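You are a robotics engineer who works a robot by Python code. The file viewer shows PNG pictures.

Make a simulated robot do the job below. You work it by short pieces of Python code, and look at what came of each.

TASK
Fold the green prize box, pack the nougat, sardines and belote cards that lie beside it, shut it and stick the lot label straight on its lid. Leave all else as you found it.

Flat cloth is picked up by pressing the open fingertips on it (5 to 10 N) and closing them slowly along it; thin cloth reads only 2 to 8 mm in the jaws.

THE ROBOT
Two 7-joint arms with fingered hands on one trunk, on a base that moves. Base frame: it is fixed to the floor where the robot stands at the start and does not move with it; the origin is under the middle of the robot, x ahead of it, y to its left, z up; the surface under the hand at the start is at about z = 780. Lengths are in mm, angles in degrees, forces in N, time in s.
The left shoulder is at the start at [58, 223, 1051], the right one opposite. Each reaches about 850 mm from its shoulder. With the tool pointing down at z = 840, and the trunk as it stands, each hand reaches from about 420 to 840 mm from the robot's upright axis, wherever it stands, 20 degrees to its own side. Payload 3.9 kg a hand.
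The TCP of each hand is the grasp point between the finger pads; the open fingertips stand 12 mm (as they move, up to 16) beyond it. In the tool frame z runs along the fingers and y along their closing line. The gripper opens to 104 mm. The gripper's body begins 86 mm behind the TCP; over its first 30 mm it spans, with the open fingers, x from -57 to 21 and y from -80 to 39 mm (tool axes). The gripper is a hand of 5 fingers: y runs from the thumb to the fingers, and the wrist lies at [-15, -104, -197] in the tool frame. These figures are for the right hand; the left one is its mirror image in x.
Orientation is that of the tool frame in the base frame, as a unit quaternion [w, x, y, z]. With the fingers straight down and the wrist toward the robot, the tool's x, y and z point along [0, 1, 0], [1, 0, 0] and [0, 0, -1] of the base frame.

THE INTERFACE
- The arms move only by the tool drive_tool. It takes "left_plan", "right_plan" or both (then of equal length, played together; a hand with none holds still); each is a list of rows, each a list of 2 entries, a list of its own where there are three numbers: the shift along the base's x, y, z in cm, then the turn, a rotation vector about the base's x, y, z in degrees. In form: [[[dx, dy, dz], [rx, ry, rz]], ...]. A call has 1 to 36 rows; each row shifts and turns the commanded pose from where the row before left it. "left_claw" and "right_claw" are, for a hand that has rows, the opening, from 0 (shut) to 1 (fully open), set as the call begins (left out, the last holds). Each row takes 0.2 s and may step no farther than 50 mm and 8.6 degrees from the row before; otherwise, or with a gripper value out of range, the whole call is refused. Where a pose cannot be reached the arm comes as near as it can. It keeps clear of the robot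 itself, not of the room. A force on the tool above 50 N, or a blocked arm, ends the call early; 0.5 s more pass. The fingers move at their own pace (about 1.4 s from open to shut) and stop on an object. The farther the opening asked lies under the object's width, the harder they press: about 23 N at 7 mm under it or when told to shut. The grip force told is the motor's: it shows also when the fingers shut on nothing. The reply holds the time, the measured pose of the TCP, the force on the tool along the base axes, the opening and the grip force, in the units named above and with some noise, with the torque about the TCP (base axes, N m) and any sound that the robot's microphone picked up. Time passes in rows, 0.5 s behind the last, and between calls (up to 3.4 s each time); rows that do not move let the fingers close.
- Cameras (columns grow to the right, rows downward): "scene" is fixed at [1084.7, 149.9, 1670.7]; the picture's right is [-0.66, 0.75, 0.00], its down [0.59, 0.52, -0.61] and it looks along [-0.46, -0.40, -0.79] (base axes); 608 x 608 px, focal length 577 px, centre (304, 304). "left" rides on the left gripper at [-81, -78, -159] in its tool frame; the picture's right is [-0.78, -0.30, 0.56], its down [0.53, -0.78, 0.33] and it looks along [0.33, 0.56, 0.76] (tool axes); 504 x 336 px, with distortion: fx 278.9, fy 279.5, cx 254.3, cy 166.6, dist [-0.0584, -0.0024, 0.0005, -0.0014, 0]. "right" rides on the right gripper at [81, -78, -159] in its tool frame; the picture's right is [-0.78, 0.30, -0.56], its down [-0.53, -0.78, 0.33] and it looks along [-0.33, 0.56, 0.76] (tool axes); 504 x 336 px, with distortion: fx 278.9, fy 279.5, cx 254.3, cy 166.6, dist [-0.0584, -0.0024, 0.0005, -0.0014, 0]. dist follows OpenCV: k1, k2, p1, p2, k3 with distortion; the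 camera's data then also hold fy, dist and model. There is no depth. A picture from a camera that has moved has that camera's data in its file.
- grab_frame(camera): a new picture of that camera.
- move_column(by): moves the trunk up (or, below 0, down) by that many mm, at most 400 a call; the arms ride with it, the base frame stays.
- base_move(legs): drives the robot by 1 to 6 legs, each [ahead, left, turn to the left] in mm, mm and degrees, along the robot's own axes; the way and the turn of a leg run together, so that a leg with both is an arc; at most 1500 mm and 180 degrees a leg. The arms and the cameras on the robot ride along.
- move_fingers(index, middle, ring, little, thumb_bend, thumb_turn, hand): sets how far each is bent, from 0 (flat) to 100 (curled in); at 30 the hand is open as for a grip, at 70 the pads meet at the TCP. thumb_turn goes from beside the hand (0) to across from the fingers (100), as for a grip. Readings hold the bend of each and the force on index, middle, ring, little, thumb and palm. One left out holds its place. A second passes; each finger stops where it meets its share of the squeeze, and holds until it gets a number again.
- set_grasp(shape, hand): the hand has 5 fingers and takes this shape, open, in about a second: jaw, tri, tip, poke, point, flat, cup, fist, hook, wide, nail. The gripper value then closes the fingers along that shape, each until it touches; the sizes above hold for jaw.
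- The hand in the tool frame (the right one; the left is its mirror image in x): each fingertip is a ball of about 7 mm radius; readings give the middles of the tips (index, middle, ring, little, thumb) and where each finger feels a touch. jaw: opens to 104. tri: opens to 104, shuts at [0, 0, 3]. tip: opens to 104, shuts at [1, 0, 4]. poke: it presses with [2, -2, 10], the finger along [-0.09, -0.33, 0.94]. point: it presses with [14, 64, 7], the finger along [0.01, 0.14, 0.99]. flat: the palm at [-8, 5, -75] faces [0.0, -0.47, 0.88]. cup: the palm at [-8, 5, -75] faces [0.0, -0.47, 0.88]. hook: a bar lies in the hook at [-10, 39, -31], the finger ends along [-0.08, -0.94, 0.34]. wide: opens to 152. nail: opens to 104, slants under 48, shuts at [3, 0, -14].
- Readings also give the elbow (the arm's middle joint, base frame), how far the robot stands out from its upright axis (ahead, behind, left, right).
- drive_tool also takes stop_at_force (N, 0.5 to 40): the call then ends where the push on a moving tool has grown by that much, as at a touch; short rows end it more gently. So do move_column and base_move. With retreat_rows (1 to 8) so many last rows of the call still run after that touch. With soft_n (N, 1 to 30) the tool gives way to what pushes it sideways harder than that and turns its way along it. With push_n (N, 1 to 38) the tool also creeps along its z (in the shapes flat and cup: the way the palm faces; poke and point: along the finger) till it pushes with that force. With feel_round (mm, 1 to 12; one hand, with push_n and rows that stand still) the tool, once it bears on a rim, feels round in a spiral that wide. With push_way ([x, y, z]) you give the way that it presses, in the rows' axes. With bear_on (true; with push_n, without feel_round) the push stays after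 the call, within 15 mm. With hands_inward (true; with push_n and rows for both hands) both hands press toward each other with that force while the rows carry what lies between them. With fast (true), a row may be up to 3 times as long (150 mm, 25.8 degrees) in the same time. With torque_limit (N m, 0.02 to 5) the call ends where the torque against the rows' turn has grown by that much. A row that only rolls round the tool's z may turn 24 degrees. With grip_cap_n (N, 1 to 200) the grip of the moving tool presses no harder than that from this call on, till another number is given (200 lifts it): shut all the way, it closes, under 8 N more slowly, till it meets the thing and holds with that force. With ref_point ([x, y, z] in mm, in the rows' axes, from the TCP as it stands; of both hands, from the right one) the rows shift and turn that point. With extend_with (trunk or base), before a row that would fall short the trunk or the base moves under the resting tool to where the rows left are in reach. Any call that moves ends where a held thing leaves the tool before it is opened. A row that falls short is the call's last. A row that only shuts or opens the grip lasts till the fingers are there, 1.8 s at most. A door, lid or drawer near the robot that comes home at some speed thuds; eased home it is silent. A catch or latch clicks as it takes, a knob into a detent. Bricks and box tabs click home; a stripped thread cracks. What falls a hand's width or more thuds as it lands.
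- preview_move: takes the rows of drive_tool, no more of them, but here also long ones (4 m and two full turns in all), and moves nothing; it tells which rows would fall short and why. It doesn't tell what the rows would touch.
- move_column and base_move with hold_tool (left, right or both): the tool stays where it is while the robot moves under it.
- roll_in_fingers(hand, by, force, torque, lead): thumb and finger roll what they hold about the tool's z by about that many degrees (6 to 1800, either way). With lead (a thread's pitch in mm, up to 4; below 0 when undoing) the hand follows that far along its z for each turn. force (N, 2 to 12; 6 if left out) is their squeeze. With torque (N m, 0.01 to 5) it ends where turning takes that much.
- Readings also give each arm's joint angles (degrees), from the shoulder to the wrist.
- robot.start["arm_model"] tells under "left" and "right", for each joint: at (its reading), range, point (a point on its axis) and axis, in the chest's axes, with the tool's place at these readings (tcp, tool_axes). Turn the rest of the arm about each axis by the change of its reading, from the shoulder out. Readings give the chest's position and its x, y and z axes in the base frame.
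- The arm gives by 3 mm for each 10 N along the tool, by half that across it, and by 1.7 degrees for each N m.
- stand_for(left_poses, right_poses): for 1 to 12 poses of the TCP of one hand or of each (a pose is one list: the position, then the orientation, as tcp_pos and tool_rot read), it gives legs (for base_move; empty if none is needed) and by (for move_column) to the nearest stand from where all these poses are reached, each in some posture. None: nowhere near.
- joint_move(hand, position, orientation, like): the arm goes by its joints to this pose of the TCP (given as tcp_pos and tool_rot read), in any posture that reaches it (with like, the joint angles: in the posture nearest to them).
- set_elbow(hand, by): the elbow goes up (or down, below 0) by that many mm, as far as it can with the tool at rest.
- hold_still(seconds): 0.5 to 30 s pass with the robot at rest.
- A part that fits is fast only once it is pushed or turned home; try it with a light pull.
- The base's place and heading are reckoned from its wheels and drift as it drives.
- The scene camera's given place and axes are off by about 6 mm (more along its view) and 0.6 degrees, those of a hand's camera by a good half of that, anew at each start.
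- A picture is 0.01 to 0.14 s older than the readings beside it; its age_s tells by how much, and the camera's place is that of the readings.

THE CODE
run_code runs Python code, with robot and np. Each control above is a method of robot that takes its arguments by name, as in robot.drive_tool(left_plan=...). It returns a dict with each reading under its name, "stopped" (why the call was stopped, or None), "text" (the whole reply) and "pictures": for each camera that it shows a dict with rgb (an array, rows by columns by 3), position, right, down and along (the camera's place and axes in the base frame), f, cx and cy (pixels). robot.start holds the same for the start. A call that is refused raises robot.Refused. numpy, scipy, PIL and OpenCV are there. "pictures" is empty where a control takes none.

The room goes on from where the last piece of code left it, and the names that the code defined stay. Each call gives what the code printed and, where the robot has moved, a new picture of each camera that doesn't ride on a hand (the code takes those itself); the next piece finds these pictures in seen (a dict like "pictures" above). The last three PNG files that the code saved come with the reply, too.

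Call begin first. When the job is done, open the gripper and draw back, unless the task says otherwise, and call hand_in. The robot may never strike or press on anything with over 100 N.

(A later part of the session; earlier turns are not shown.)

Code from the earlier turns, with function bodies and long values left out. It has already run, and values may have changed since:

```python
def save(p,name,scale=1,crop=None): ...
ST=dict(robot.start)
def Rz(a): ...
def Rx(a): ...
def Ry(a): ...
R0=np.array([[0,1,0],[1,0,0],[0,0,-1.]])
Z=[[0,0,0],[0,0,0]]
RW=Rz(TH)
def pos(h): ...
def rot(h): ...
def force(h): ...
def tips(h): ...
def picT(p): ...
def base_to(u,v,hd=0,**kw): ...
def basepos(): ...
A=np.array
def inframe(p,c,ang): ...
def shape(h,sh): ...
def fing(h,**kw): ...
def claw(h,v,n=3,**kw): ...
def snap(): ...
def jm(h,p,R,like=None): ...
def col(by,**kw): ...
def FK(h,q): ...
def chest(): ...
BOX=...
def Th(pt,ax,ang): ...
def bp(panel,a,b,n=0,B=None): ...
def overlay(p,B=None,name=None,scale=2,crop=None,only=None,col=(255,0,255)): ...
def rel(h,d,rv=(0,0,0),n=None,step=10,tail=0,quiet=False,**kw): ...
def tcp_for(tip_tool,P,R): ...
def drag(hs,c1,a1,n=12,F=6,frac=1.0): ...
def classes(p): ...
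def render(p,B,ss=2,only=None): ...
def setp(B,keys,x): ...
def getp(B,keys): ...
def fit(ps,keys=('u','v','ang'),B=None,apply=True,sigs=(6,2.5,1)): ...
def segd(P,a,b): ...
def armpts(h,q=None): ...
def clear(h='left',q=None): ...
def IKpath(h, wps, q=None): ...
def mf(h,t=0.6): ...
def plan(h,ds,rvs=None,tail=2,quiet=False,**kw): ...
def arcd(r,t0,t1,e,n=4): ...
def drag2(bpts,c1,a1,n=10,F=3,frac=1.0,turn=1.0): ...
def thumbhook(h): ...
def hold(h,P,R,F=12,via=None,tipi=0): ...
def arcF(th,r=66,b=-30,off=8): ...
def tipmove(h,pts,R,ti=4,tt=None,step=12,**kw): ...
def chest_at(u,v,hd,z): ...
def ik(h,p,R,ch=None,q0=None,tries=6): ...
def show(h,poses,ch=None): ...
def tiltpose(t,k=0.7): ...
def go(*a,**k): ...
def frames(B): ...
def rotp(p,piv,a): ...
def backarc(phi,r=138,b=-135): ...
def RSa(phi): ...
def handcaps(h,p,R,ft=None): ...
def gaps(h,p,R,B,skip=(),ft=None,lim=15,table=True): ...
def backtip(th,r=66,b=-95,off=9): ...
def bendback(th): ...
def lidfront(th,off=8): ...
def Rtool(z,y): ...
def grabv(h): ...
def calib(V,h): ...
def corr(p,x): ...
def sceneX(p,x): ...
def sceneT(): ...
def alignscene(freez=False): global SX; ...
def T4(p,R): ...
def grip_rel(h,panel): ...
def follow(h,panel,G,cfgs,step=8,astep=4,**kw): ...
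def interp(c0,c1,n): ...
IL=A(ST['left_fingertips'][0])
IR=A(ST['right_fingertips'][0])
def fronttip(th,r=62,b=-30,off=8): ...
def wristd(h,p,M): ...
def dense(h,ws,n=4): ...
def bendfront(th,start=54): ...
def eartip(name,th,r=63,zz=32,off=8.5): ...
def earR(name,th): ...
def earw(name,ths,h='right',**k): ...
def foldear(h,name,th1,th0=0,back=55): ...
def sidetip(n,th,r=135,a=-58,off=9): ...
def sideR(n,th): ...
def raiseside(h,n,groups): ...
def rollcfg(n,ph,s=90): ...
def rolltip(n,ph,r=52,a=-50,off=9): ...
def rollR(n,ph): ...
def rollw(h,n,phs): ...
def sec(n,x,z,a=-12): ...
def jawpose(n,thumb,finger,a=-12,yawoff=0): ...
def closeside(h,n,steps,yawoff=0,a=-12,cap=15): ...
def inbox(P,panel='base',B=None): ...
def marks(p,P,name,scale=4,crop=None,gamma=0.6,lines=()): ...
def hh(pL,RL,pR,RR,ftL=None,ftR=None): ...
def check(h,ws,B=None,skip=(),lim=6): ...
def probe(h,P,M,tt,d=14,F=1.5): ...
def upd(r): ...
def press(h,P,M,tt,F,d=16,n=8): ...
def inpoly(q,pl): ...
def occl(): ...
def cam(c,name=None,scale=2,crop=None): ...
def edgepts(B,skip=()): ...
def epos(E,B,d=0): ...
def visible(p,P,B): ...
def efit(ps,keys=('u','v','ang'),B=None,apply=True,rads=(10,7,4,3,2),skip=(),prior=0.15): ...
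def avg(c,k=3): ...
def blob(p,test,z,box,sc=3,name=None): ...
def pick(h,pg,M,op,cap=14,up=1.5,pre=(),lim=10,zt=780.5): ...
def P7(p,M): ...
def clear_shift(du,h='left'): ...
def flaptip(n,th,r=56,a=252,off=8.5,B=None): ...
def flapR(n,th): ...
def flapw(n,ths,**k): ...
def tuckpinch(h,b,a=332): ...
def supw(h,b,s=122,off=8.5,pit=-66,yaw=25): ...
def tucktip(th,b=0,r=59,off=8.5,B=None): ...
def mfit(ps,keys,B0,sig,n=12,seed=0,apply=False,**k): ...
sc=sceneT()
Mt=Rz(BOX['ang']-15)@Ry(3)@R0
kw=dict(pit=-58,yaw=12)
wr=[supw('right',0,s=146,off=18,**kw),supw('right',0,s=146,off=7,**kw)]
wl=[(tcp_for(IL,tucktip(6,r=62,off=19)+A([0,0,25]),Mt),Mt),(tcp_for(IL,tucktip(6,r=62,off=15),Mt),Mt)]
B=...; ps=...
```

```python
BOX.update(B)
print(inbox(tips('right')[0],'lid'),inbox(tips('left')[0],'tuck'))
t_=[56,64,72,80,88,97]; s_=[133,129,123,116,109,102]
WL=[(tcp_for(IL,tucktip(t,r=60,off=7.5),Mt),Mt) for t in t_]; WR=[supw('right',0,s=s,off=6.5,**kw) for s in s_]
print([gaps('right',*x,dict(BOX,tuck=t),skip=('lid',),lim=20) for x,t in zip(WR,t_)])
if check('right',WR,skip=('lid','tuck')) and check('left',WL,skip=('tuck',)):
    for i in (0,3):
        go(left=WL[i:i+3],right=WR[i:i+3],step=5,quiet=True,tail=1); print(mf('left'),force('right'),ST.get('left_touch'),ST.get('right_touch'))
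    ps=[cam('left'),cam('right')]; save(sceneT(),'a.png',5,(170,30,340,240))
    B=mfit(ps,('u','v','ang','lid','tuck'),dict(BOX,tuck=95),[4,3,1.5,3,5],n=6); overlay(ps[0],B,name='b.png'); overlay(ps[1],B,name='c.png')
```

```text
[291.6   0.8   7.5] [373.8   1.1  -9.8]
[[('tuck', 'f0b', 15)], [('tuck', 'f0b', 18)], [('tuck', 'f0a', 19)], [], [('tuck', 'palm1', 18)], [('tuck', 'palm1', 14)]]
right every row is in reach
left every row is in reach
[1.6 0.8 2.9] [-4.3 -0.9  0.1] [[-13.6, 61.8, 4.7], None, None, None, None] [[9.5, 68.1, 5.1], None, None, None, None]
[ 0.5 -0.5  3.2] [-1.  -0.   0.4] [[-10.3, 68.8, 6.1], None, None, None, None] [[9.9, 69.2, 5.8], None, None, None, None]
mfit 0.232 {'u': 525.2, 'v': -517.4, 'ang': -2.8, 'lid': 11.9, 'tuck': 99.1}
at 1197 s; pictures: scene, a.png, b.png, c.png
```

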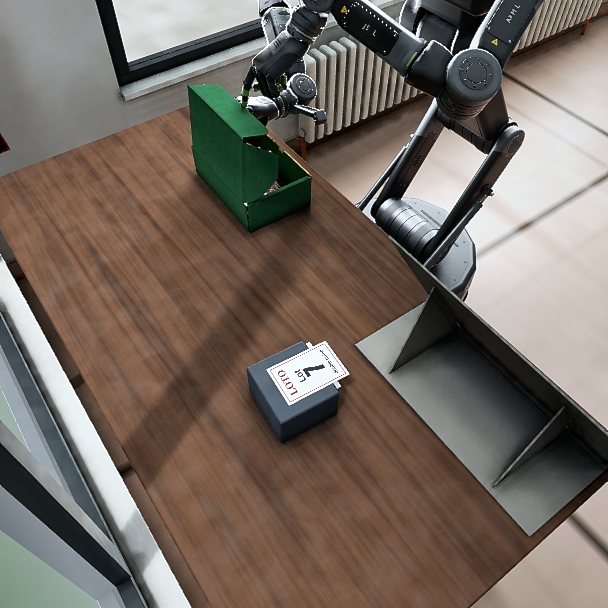

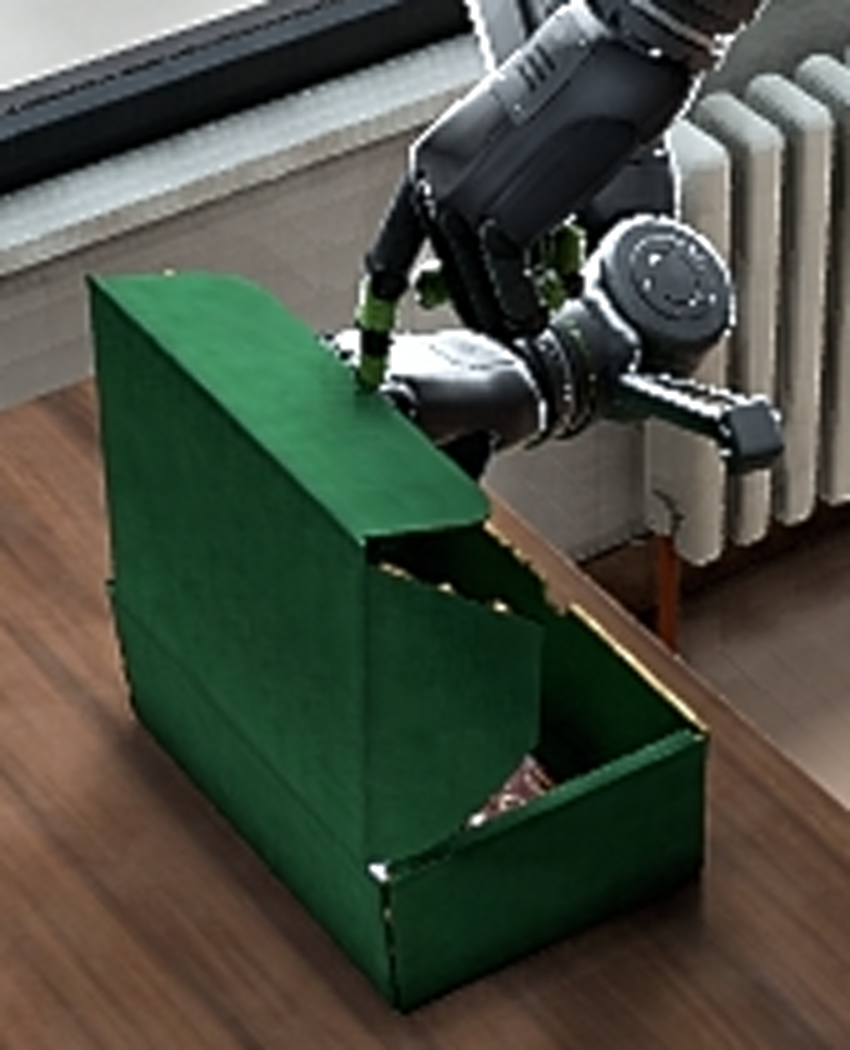

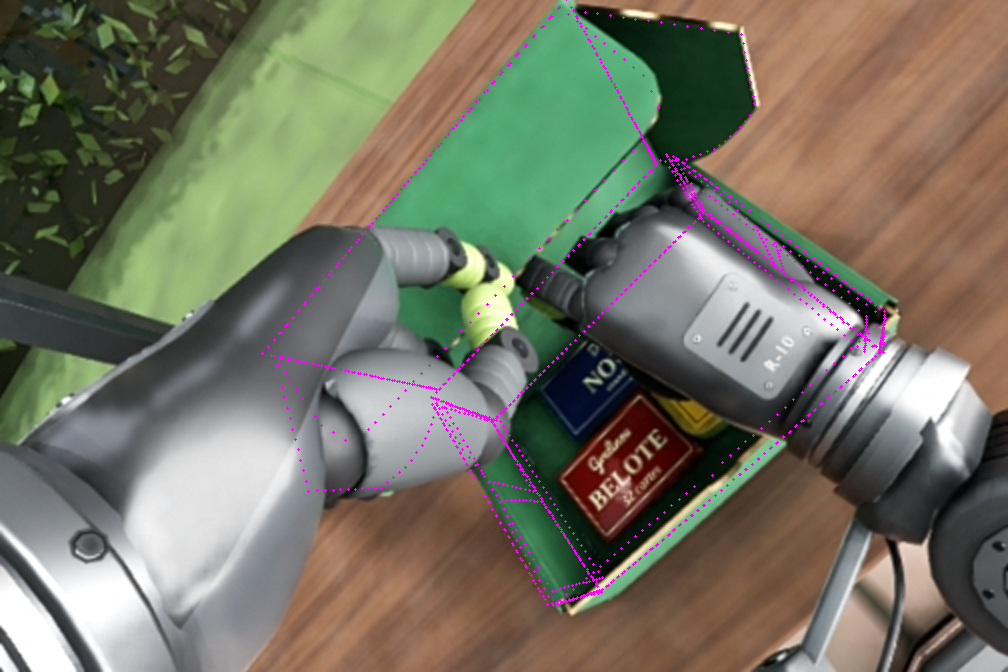

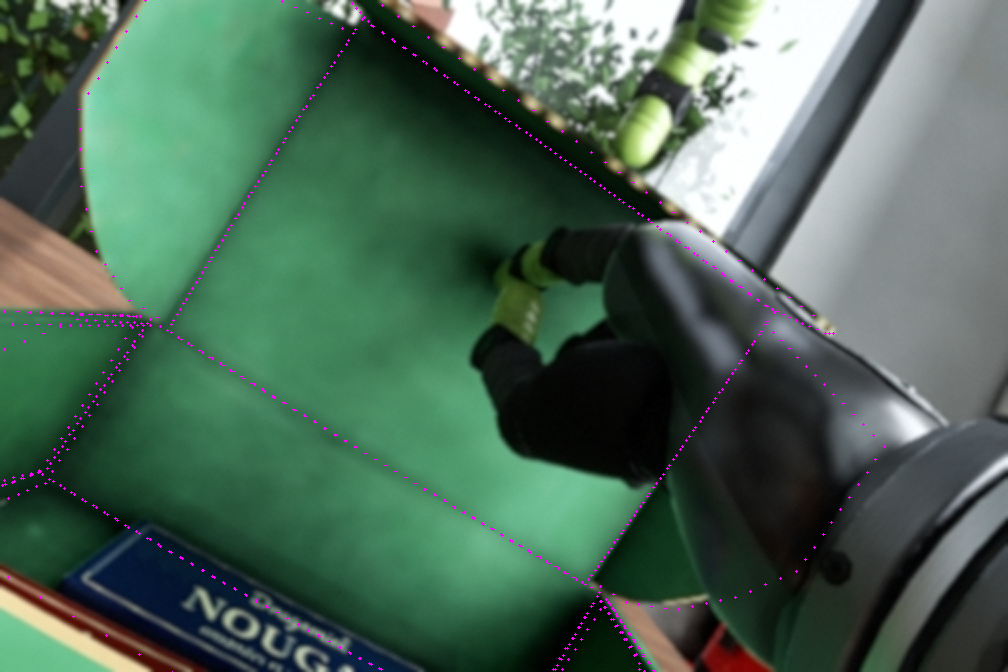

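```python
WL=[(tcp_for(IL,tucktip(t,r=60,off=8.5),Mt),Mt) for t in (85,72,60)]+[(tcp_for(IL,tucktip(55,r=60,off=8.5)+A([0,10,45]),Mt),Mt)]
go(left=WL,step=10,quiet=True,tail=1)
BOX.update(c=[523,-519],ang=-2.2,lid=5,tuck=65)
Mr=rot('right'); w=[(pos('right')+A([-95,-10,10]),Mr),(tcp_for(IR,A([470,-700,1020.]),Rz(40)@Ry(-35)@R0),Rz(40)@Ry(-35)@R0),(tcp_for(IR,A([520,-740,1000.]),Rz(60)@Ry(-18)@R0),Rz(60)@Ry(-18)@R0)]
if check('right',dense('right',w),skip=('lid',),lim=5): go(right=w,step=22,quiet=True,tail=1)
Ml=Rz(-60)@Ry(-18)@R0
w=[(pos('left')+A([-30,120,10]),Rz(-35)@R0),(tcp_for(IL,A([520,-300,1000.]),Ml),Ml)]
if check('left',dense('left',w),lim=8): go(left=w,step=25,quiet=True,tail=1)
print(ST['left_joint angles'],ST['right_joint angles'],clear())
ps=[avg('left'),avg('right')]
mfit(ps,('u','v','ang','back','lid','tuck','fL','fR'),BOX,[3,3,1,1,3,4,3,3],n=5,apply=True); overlay(ps[0],name='b.png'); overlay(ps[1],name='c.png')
```

```text
right every row is in reach
left every row is in reach
[41.2, 48.4, -30.5, 78.4, 100.3, -65.0, -56.2] [109.5, 51.0, -147.0, 79.2, 13.3, 36.9, 73.3] 154
mfit 0.313 {'u': 520.5, 'v': -518.1, 'ang': -1.3, 'back': 87.8, 'lid': 3.0, 'tuck': 68.4, 'fL': 56.8, 'fR': 52.8}
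at 1210 s; pictures: scene, b.png, c.png
```

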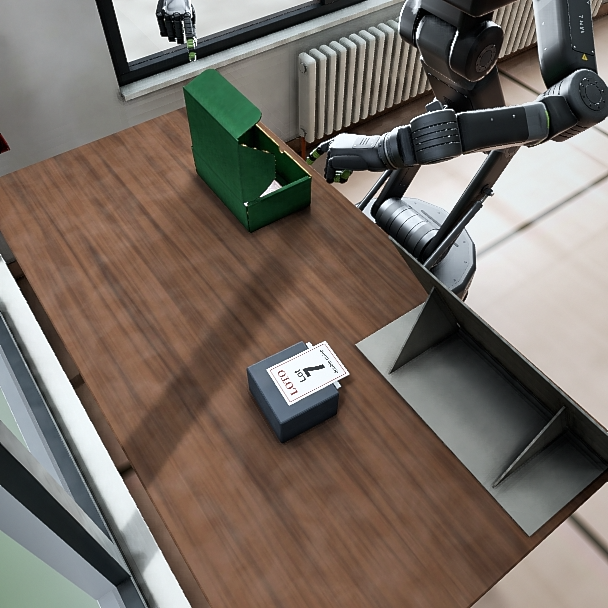

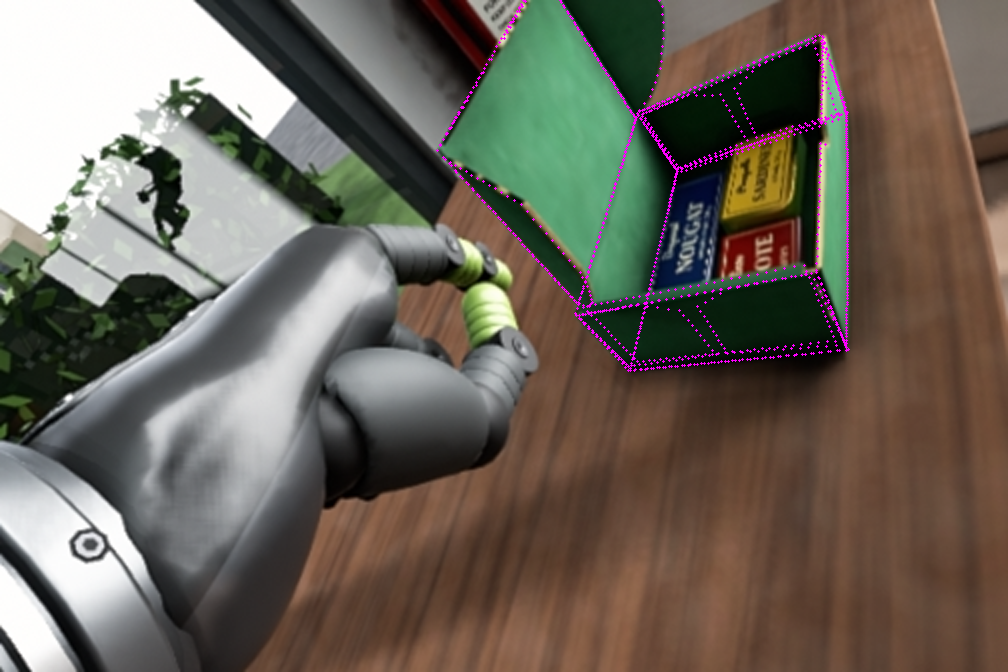

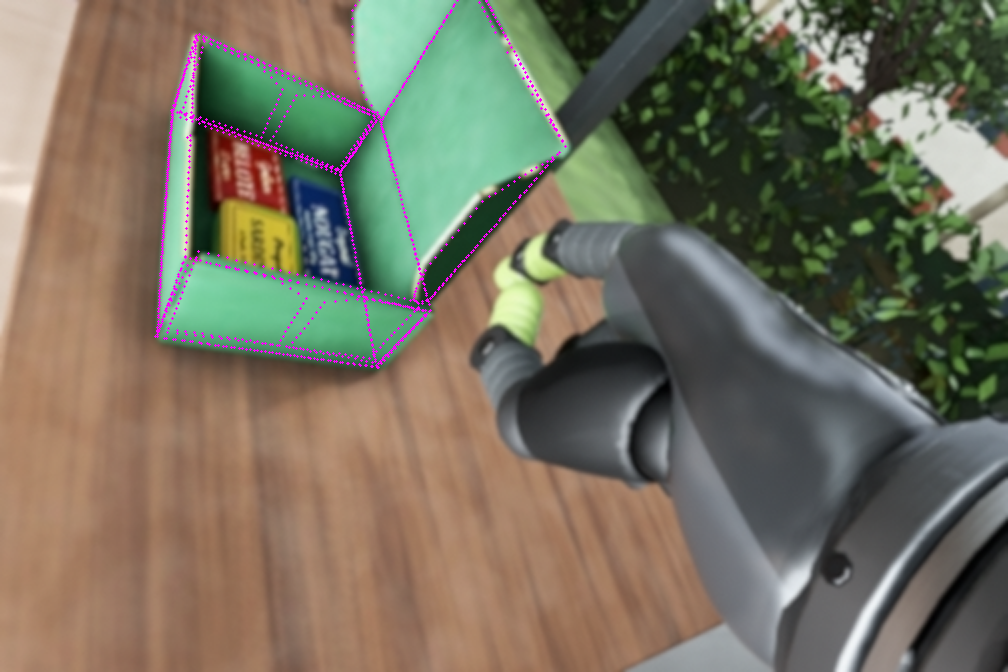

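```python
def renat(h,P,M,q0=None):
    e,q,el=ik(h,P,M,q0=q0); print(round(e),q.round(),el.round())
    if e<2: jm(h,P,M,like=q)
w=[(A([380,-880,1060.]),Rz(45)@Ry(-10)@R0)]
if check('right',dense('right',w),lim=15):
    go(right=w,step=30,quiet=True)
    renat('right',A([370,-880,1060.]),Rz(40)@Ry(-10)@R0)
go(left=(tcp_for(IL,A([470,-310,1060.]),Ml),Ml),step=25,quiet=True)
col(-60)
base_to(0,-520,0); print(clear())
```

```text
right every row is in reach
0 [ 62.  93. -67. 113. 110. -42. -29.] [  -14. -1069.  1261.]
right p [ 369.1 -880.3 1059.8] F [-0.  -0.4  0.1] op 96.4 ff [0.0, 0.0, 0.1, 0.1, 0.1, 0.0] elb [  -17. -1071.  1257.]
[94.0, 92.8, -98.2, 113.7, 108.6, -42.4, -28.4]
left p [ 451.2 -251.6  980.7] F [0.5 0.5 0.1] op 0.0 ff [0.0, 0.0, 0.1, 0.0, 0.0, 0.0] elb [ 104.  -42. 1031.]
right p [ 370.4 -879.8 1001.3] F [ 1.  -0.7 -0.6] op 96.4 ff [0.1, 0.1, 0.1, 0.0, 0.0, 0.1] elb [  -12. -1072.  1213.]
chest [ -55.6 -520.7 1198.4] [-314.0, 77.0]
left p [ 488.3 -249.7  979.3] F [1.1 0.5 0.4] op 0.0 ff [0.1, 0.1, 0.0, 0.0, 0.1, 0.0] elb [ 140.  -43. 1031.]
right p [ 405.5 -877.9 1000. ] F [-0.4  0.4  0.3] op 96.4 ff [0.0, 0.1, 0.0, 0.1, 0.0, 0.0] elb [   23. -1071.  1212.]
(array([   0.8, -520.9]), 0.5)
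167
at 1221 s; pictures: scene
```

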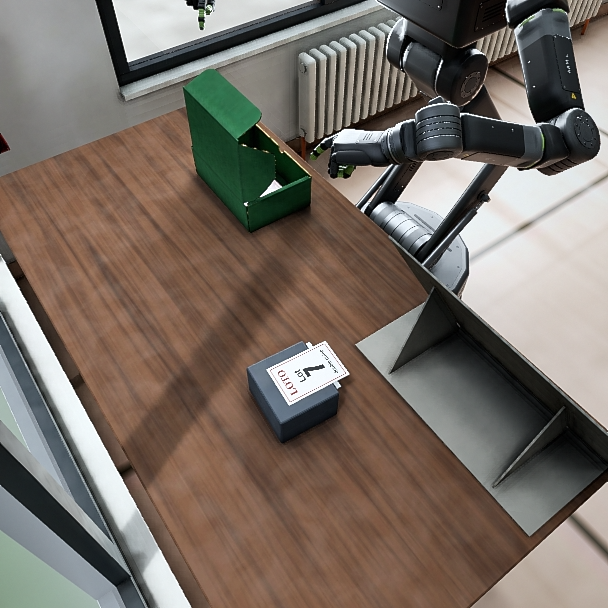

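```python
def Rs_(n): return Rz(BOX['ang']+(-60 if n=='L' else 60))@Ry(-22)@R0
def both(th,lid=None,r=37,a=274,off=8.5):
    B=dict(BOX) if lid is None else dict(BOX,lid=lid)
    return [(tcp_for(tt,flaptip(n,th,r=r,a=a,off=off,B=B),Rs_(n)),Rs_(n)) for n,tt in (('L',IL),('R',IR))]
L0,R0_=both(52,off=32)
if check('left',dense('left',[L0]),lim=8) and check('right',dense('right',[R0_]),lim=8):
    go(left=L0,right=R0_,step=22,quiet=True,tail=2); print(ST['left_joint angles'],ST['right_joint angles'],clear())
    ps=[avg('left'),avg('right')]
    efit(ps,keys=('u','v','ang')); efit(ps,keys=('u','v','ang','lid','fL','fR')); overlay(ps[0],name='b.png'); overlay(ps[1],name='c.png')
    Q=[both(t) for t in (52,62,72,80,88,95)]+[both(95,lid=l) for l in range(10,66,6)]
    for i,h in enumerate(('left','right')): check(h,[q[i] for q in Q],B=[dict(BOX,fL=t,fR=t) for t in (52,62,72,80,88,95)]+[dict(BOX,fL=95,fR=95,lid=l) for l in range(10,66,6)],skip=('fL','fR'),lim=5)
```

```text
left every row is in reach
right every row is in reach
[44.9, 35.7, -23.8, 76.0, 89.8, -68.8, -52.2] [58.6, 52.6, -58.5, 80.9, 113.4, -46.7, -52.9] 136
efit {'u': 521.1, 'v': -518.5, 'ang': -1.3} n [556, 498] med 0.26
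efit {'u': 521.1, 'v': -518.6, 'ang': -1.3, 'lid': 2.9, 'fL': 56.4, 'fR': 55.0} n [555, 500] med 0.25
left every row is in reach
right every row is in reach
at 1226 s; pictures: scene, b.png, c.png
```

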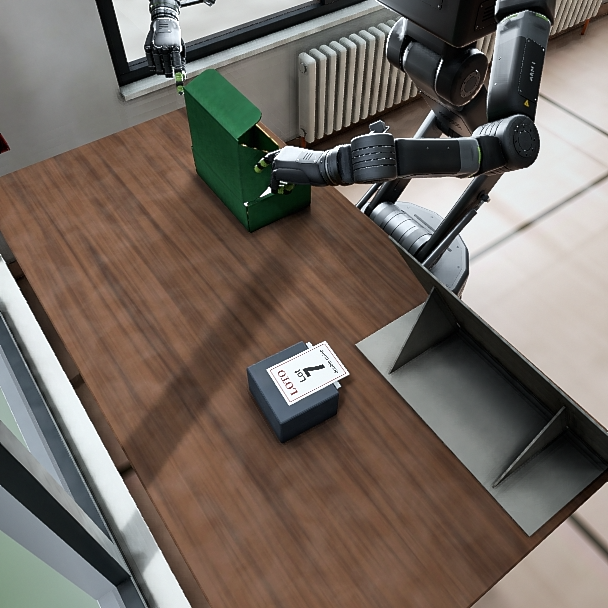

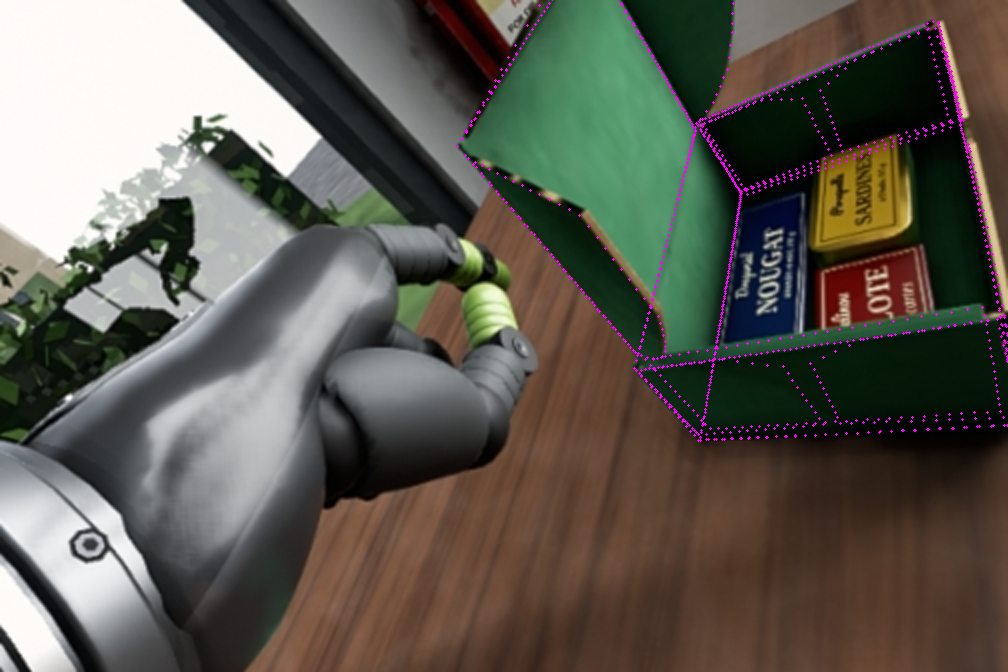

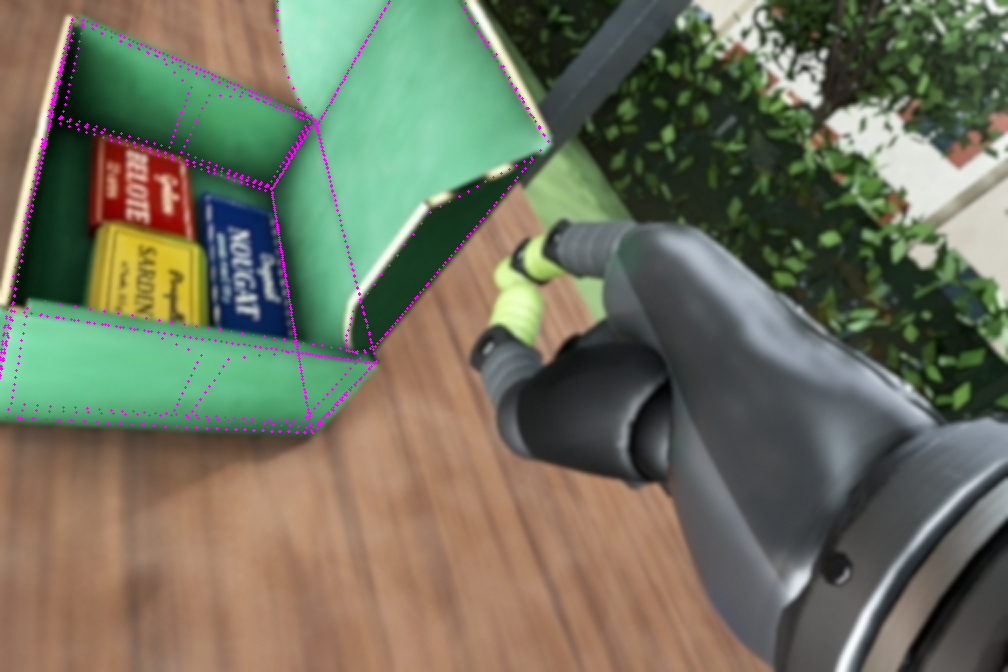

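```python
Q=[both(52,off=14)]+[both(t,off=8) for t in (62,72,80,88,95)]
go(left=[q[0] for q in Q],right=[q[1] for q in Q],step=6,quiet=True,tail=2)
print(mf('left'),RW.T@A(ST['right_mean force']),ST.get('left_touch'),ST.get('right_touch'))
ps=[avg('left'),avg('right')]
B=mfit(ps,('u','v','ang','lid','fL','fR'),dict(BOX,fL=93,fR=93),[2,2,1,2,3,3],n=4); overlay(ps[0],B,name='b.png'); overlay(ps[1],B,name='c.png')
```

```text
[ 0.2  2.2 -0.6] [ 0.7 -2.8 -0.3] [[-19.2, 67.7, 4.8], None, None, None, None] [[19.5, 69.1, 4.5], None, None, None, None]
mfit 0.303 {'u': 521.4, 'v': -518.3, 'ang': -0.2, 'lid': 3.3, 'fL': 94.0, 'fR': 96.9}
at 1232 s; pictures: scene, b.png, c.png
```

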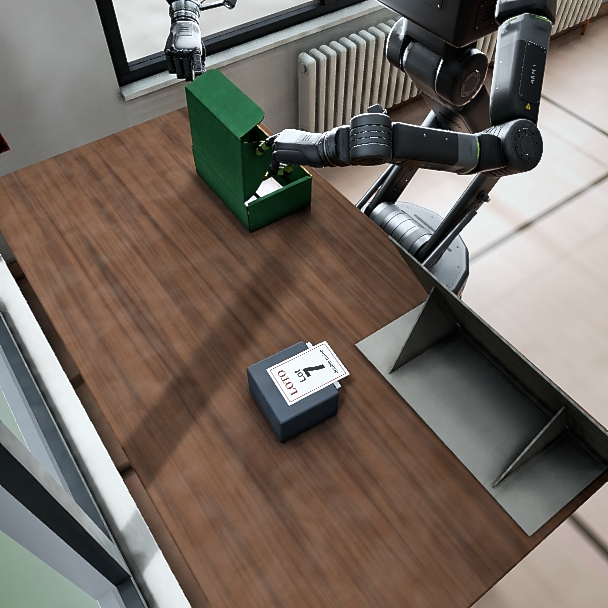

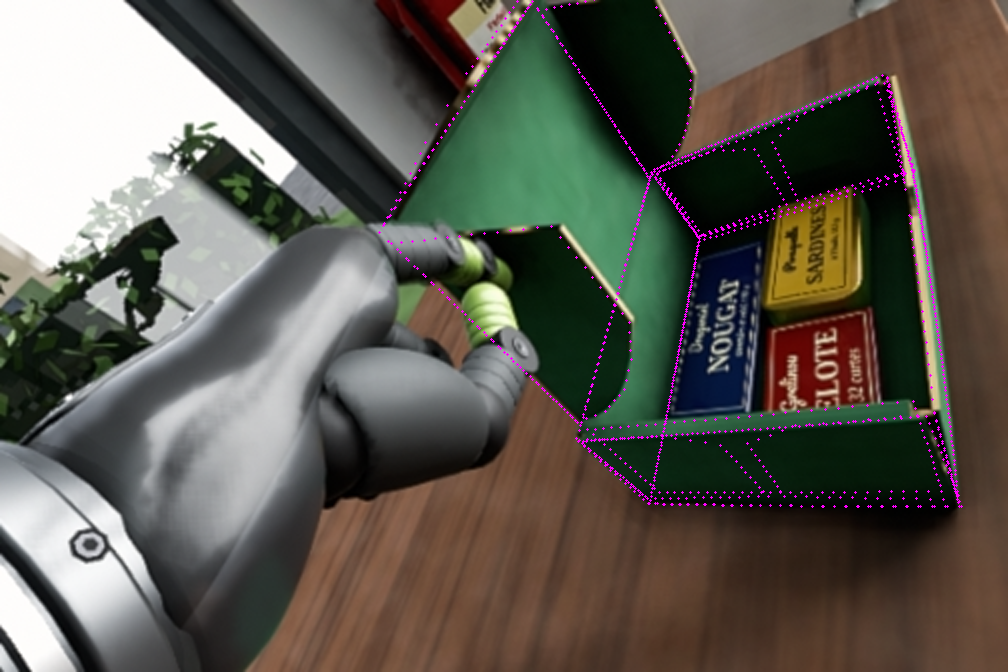

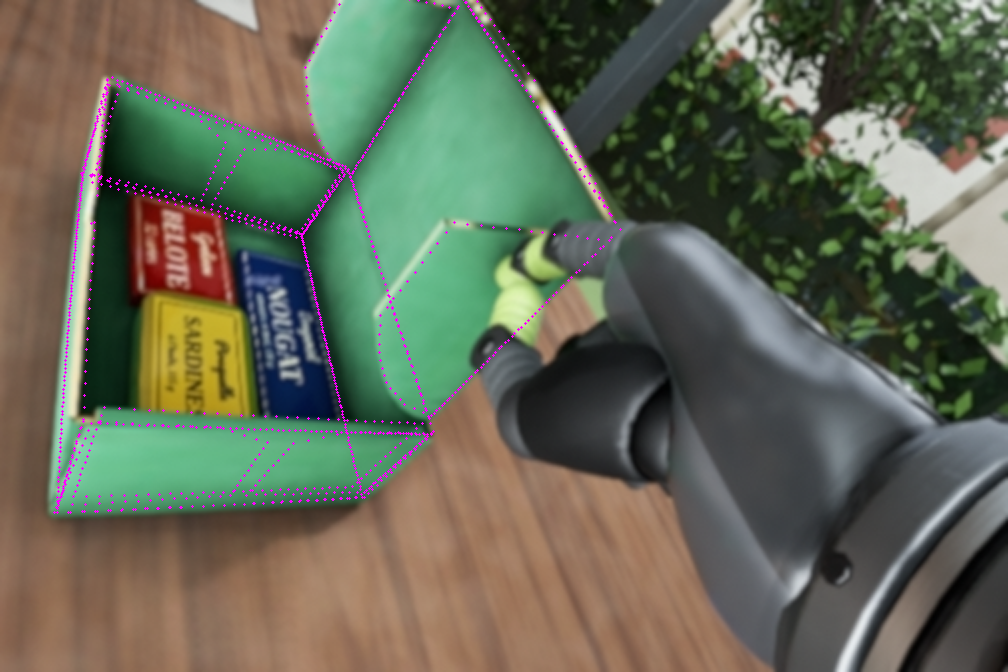

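```python
BOX.update(B)
def lidfollow(lids):
    out={}
    for h in ('left','right'):
        q=np.linalg.inv(frames(BOX)['lid'])@np.r_[tips(h)[0],1]; tt=A(ST[h+'_fingertips'][0]); print(h,q[:3].round(1))
        out[h]=[(tcp_for(tt,bp('lid',*q[:3],B=dict(BOX,lid=l)),rot(h)),rot(h)) for l in lids]
    return out
W_=lidfollow([9,15,21,27,33])
r=go(**W_,step=5,quiet=True,tail=2)
print(mf('left'),RW.T@A(ST['right_mean force']),ST.get('left_touch'),ST.get('right_touch'))
ps=[avg('left'),avg('right')]
B=mfit(ps,('u','v','ang','lid','fL','fR'),dict(BOX,lid=27,c=[BOX['c'][0]-6,BOX['c'][1]]),[6,2,1,5,3,3],n=8); overlay(ps[0],B,name='b.png'); overlay(ps[1],B,name='c.png')
```

```text
left [275.5 114.6  36.1]
right [ 275.6 -115.7   38.8]
  off target right [-2.7 -0.4 -1.4] 0.2
[0.1 0.1 0. ] [ 0.3 -0.   0. ] None None
mfit 0.295 {'u': 519.5, 'v': -517.9, 'ang': -0.8, 'lid': 1.8, 'fL': 78.9, 'fR': 84.2}
at 1238 s; pictures: scene, b.png, c.png
```

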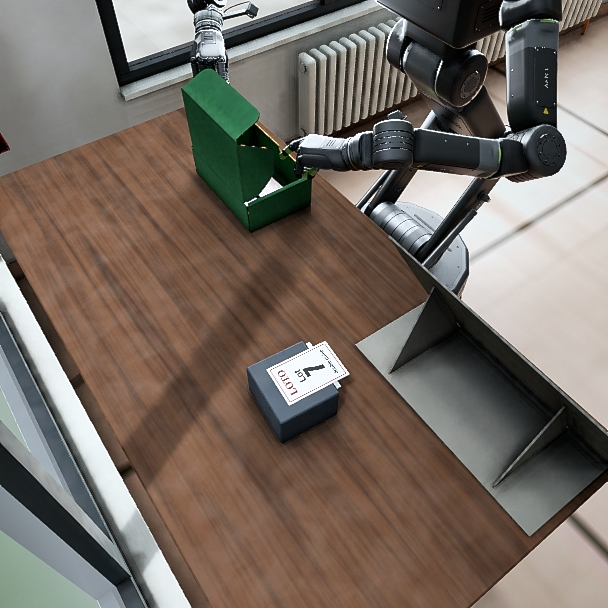

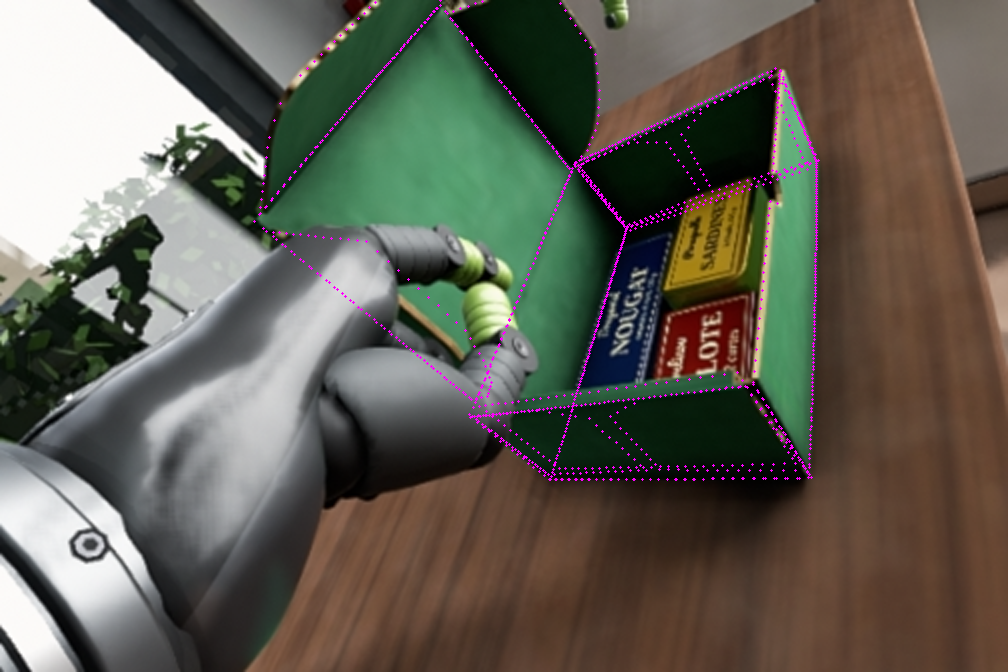

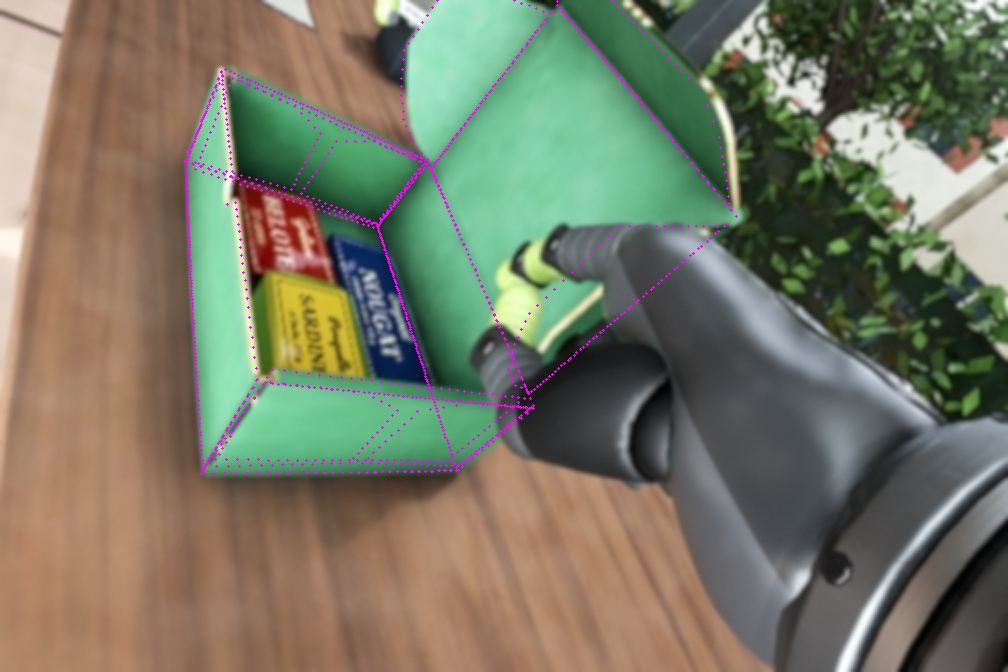

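```python
BOX.update(lid=2.5,fL=67,fR=69,c=[520,-518],ang=-0.8)
Ml=Rz(-36)@R0; Mr=Rz(34)@R0
wl=[(pos('left')+A([-10,60,10]),rot('left')),(A([520,-310,1050.]),Ml)]; wr=[(pos('right')+A([-10,-60,10]),rot('right')),(A([520,-726,1050.]),Mr)]
if check('left',dense('left',wl),lim=5) and check('right',dense('right',wr),lim=5):
    go(left=wl,right=wr,step=22,quiet=True)
    shape('left','jaw'); shape('right','jaw')
    upd(robot.drive_tool(left_plan=[Z]*5,right_plan=[Z]*5,left_claw=0.42,right_claw=0.42,grip_cap_n=200))
    ps=[avg('left'),avg('right')]
    mfit(ps,('u','v','ang','lid','fL','fR','tuck'),BOX,[2,2,1,2,3,3,2],n=4,apply=True); overlay(ps[0],name='b.png'); overlay(ps[1],name='c.png')
    print(ST['left_fingertips'],ST['right_fingertips'],clear())
def strad(h,lid,pit,s,bT=116,gap=8.5,yaw=34,B=None):
    sg=1 if h=='left' else -1; B=dict(B or BOX,lid=lid); F=frames(B)['lid']
    M=Rz(B['ang'])@Ry(pit)@Rz(-sg*yaw)@R0; ft=A(ST[h+'_fingertips']); D=F[:3,:3].T@M@(ft[0]-ft[4])
    T=bp('lid',156+s,sg*bT,-gap-D[2],B); return tcp_for(ft[4],T,M),M
for l,pt,s in ((2.5,0,126),(15,-7,118),(30,-15,114),(45,-23,118),(58,-31,122)):
    for h in ('left','right'):
        p,M=strad(h,l,pt,s); Bx=dict(BOX,lid=l,fL=93,fR=93); ft=A(ST[h+'_fingertips'])
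        print(l,h,'thumb',inbox(p+M@ft[4],'lid',Bx),'z',inbox(p+M@ft[4])[2],'idx',inbox(p+M@ft[0],'lid',Bx),gaps(h,p,M,Bx,lim=6,table=False))
```

```text
left every row is in reach
right every row is in reach
mfit 0.309 {'u': 522.4, 'v': -519.0, 'ang': -0.7, 'lid': 2.0, 'fL': 71.2, 'fR': 74.7, 'tuck': 65.3}
[[-5.9, 28.9, 3.6], [10.8, 28.9, 3.2], [26.8, 30.5, -0.4], [41.8, 32.4, -11.7], [0.7, -29.1, 3.1]] [[6.1, 28.6, 4.0], [-10.6, 28.6, 3.3], [-26.7, 28.4, 0.0], [-43.3, 31.3, -12.0], [0.4, -28.6, 3.1]] 270
2.5 left thumb [282.  116.   35.9] z 202.7 idx [281.3  78.1  -8.5] [('lid', 'f0b', 1), ('tuck', 'th_a', -1), ('fL', 'th_b', -1)]
2.5 right thumb [ 282.  -116.    35.7] z 202.7 idx [280.9 -79.3  -8.5] [('lid', 'f0b', 1), ('tuck', 'th_a', 0), ('fR', 'th_b', -1)]
15 left thumb [274.  116.   35.6] z 184.1 idx [269.   78.1  -8.5] [('lid', 'f0b', 0), ('tuck', 'th_a', -3), ('fL', 'th_b', -1)]
15 right thumb [ 274.  -116.    35.4] z 184.1 idx [268.6 -79.3  -8.5] [('lid', 'f0b', 0), ('tuck', 'th_a', -2), ('fR', 'th_b', -2)]
30 left thumb [270.  116.   34.7] z 161.6 idx [259.7  78.1  -8.5] [('lid', 'f0b', 0), ('tuck', 'th_a', -3), ('fL', 'th_b', -2)]
30 right thumb [ 270.  -116.    34.4] z 161.7 idx [259.3 -79.3  -8.5] [('lid', 'f0b', 1), ('tuck', 'th_a', -3), ('fR', 'th_b', -2)]
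45 left thumb [274.  116.   33.1] z 141.0 idx [258.5  78.1  -8.5] [('lid', 'f0b', 1), ('tuck', 'th_a', -1), ('fL', 'th_b', -2)]
45 right thumb [ 274.  -116.    32.8] z 141.2 idx [258.2 -79.3  -8.5] [('lid', 'f0b', 1), ('tuck', 'th_a', 0), ('fR', 'th_b', -2)]
58 left thumb [278.  116.   31.6] z 119.4 idx [258.9  78.1  -8.5] [('lid', 'f0b', 1), ('tuck', 'th_b', 2), ('fL', 'th_b', -2)]
58 right thumb [ 278.  -116.    31.3] z 119.6 idx [258.6 -79.3  -8.5] [('lid', 'f0b', 1), ('tuck', 'th_b', 2), ('fR', 'th_b', -2)]
at 1247 s; pictures: scene, b.png, c.png
```

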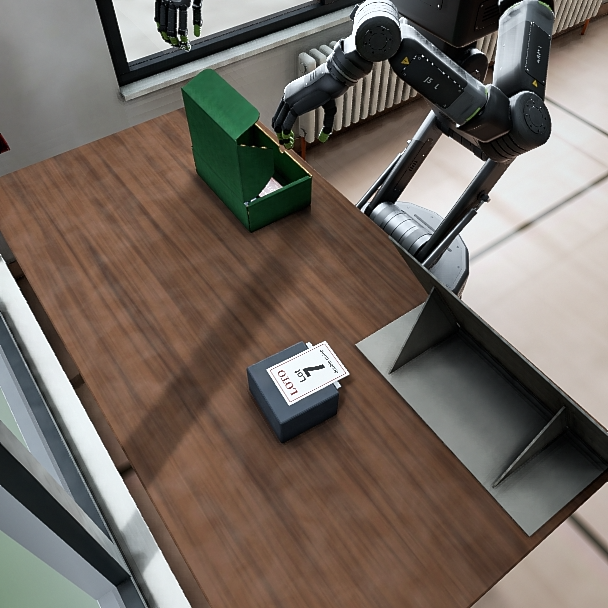

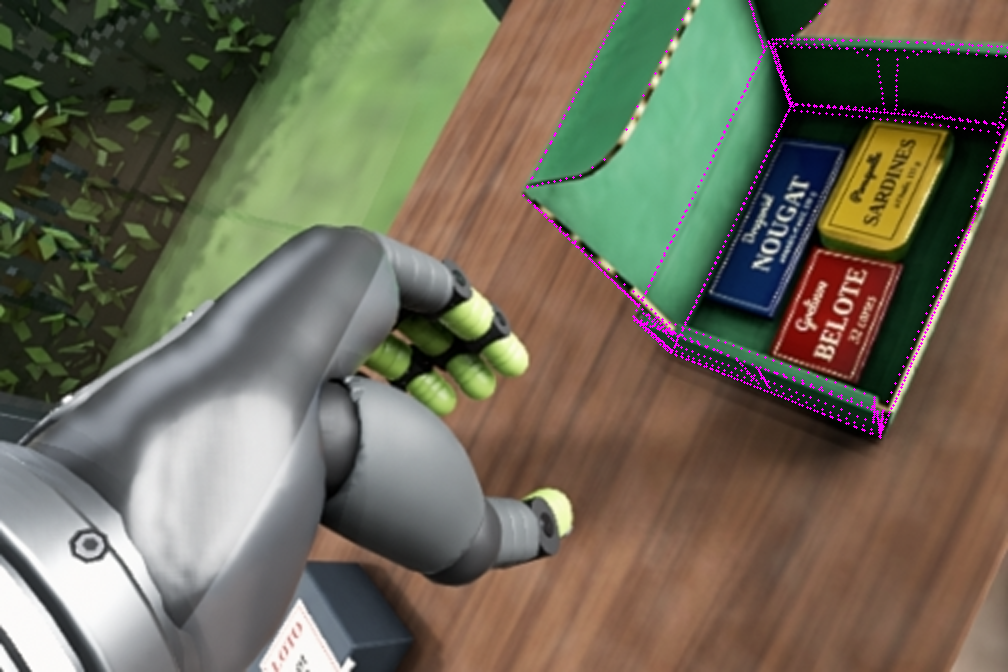

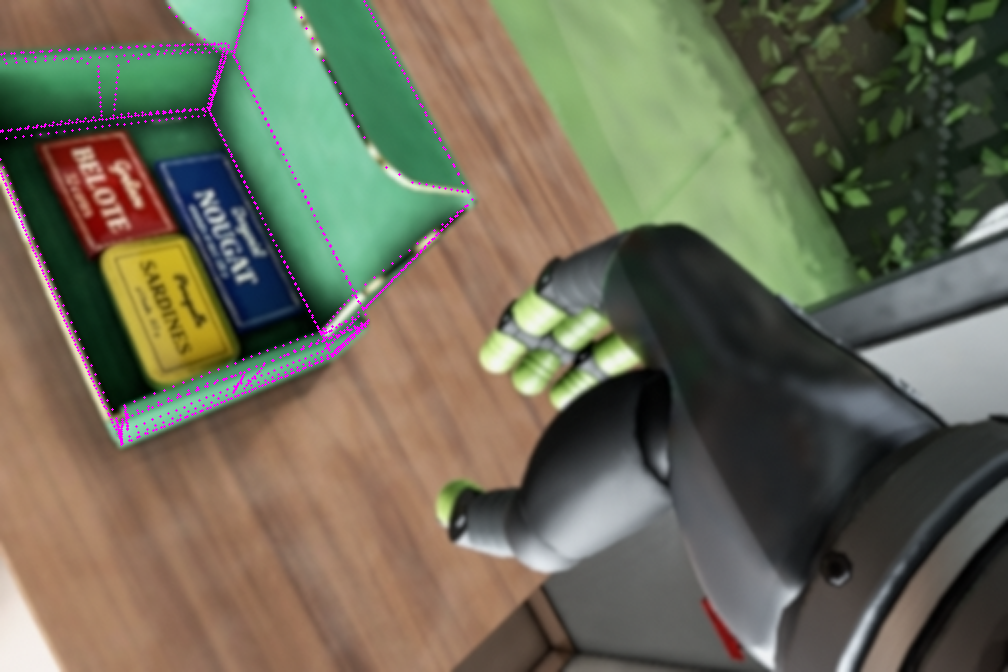

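```python
def strad(h,lid,pit,s,bT=117,gap=8.5,yaw=34,roll=13,B=None):
    sg=1 if h=='left' else -1; B=dict(B or BOX,lid=lid); F=frames(B)['lid']
    M=Rz(B['ang'])@Ry(pit)@Rx(-sg*roll)@Rz(-sg*yaw)@R0; ft=A(ST[h+'_fingertips']); D=F[:3,:3].T@M@(ft[0]-ft[4])
    T=bp('lid',156+s,sg*bT,-gap-D[2],B); return tcp_for(ft[4],T,M),M
SEQ=((2,0,122),(9,-3,117),(16,-7,112),(23,-11,109),(30,-15,108),(38,-19,110),(46,-23,113),(53,-27,116),(60,-31,119))
for l,pt,s in SEQ[::2]:
    for h in ('left',):
        p,M=strad(h,l,pt,s); Bx=dict(BOX,lid=l,fL=92,fR=92); ft=A(ST[h+'_fingertips'])
        print(l,h,'thumb',inbox(p+M@ft[4],'lid',Bx),'z',inbox(p+M@ft[4])[2],'idx',inbox(p+M@ft[0],'lid',Bx),gaps(h,p,M,Bx,lim=8,table=False),(M[:,2]).round(2))
AP={}; ok=True
for h in ('left','right'):
    p,M=strad(h,BOX['lid'],0,122,bT=142,gap=14)
    AP[h]=[(p+A([0,0,85]),M),(p,M)]
    ok&=check(h,dense(h,AP[h]),lim=3)
    ok&=check(h,AP[h]+[strad(h,*x) for x in SEQ],skip=('lid','fL','fR','tuck'),B=[BOX]*2+[dict(BOX,lid=x[0]) for x in SEQ],lim=6)
print(ok); IKpath('left',AP['left']+[strad('left',*x) for x in SEQ[::4]]);
```

```text
2 left thumb [278.  117.   35.9] z 199.1 idx [286.2  80.   -8.5] [('lid', 'f0b', 1), ('tuck', 'f0b', 5), ('fL', 'th_b', -1)] [-0.  -0.2 -1. ]
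16 left thumb [268.  117.   36.5] z 177.0 idx [270.7  80.   -8.5] [('lid', 'f0b', 1), ('fL', 'th_b', 0)] [ 0.1 -0.2 -1. ]
30 left thumb [264.  117.   36.6] z 155.4 idx [262.   80.   -8.5] [('lid', 'f0b', 1), ('fL', 'th_b', -1)] [ 0.2 -0.2 -0.9]
46 left thumb [269.  117.   35.9] z 133.7 idx [260.7  80.   -8.5] [('lid', 'f0b', 1), ('fL', 'th_b', -1)] [ 0.4 -0.2 -0.9]
60 left thumb [275.  117.   34.7] z 110.9 idx [262.1  80.   -8.5] [('lid', 'f0b', 1), ('fL', 'th_b', -1)] [ 0.5 -0.2 -0.8]
left every row is in reach
left every row is in reach
right every row is in reach
right every row is in reach
True
left q [ 66.  26. -34.  81.  64. -80.   3.] err 0 elbow [ 296. -161. 1086.] board 268
left q [ 57.  26. -36.  81.  62. -72.  -1.] err 0 elbow [ 272. -157. 1044.] board 251
left q [ 57.  24. -37.  83.  59. -72.   2.] err 0 elbow [ 276. -168. 1041.] board 266
left q [ 39.  32. -36. 104.  47. -58.   6.] err 0 elbow [ 204. -128.  987.] board 286
left q [ 20.  35. -33. 115.  28. -38.   6.] err 0 elbow [ 121. -114.  946.] board 313
at 1247 s; pictures: scene
```

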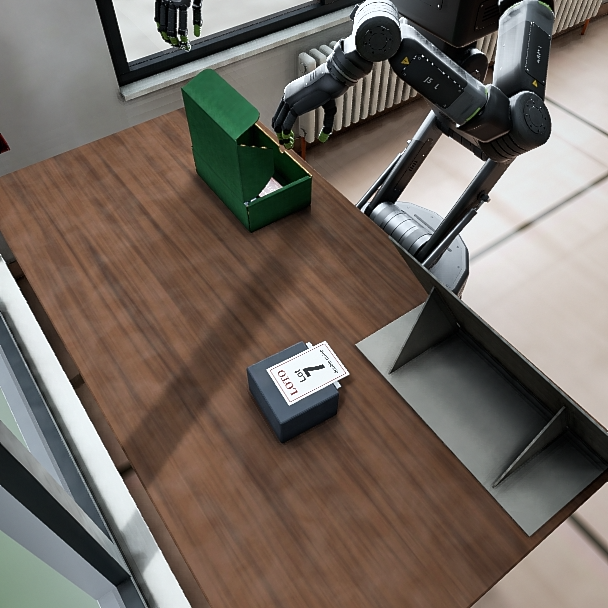

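```python
go(**AP,step=18,quiet=True,tail=1)
go(**{h:[strad(h,BOX['lid'],0,122,bT=130,gap=10),strad(h,BOX['lid'],0,122,bT=117.5,gap=9)] for h in ('left','right')},step=4,quiet=True,tail=2)
print(mf('left'),RW.T@A(ST['right_mean force']),ST['left_finger forces'],ST['right_finger forces'])
ps=[avg('left'),avg('right')]
B=mfit(ps,('u','v','ang','lid','fL','fR'),dict(BOX,fL=91,fR=91),[2,2,1,2,3,3],n=4); overlay(ps[0],B,name='b.png'); overlay(ps[1],B,name='c.png')
for h in ('left','right'): print(h,[inbox(tips(h)[i],'lid',B) for i in (0,4)])
```

```text
[-0.4  1.8  0.1] [ 0.3 -1.4  0.2] [0.2, 0.1, 0.1, 0.0, 1.7, 0.0] [0.1, 0.0, 0.0, 0.1, 1.4, 0.0]
mfit 0.265 {'u': 519.7, 'v': -519.9, 'ang': -0.8, 'lid': 0.9, 'fL': 89.4, 'fR': 90.8}
left [array([285.7,  80.9,  -9.6]), array([276.5, 118.7,  35.1])]
right [array([286. , -79.3,  -8.6]), array([ 277.8, -116.7,   36.1])]
at 1255 s; pictures: scene, b.png, c.png
```

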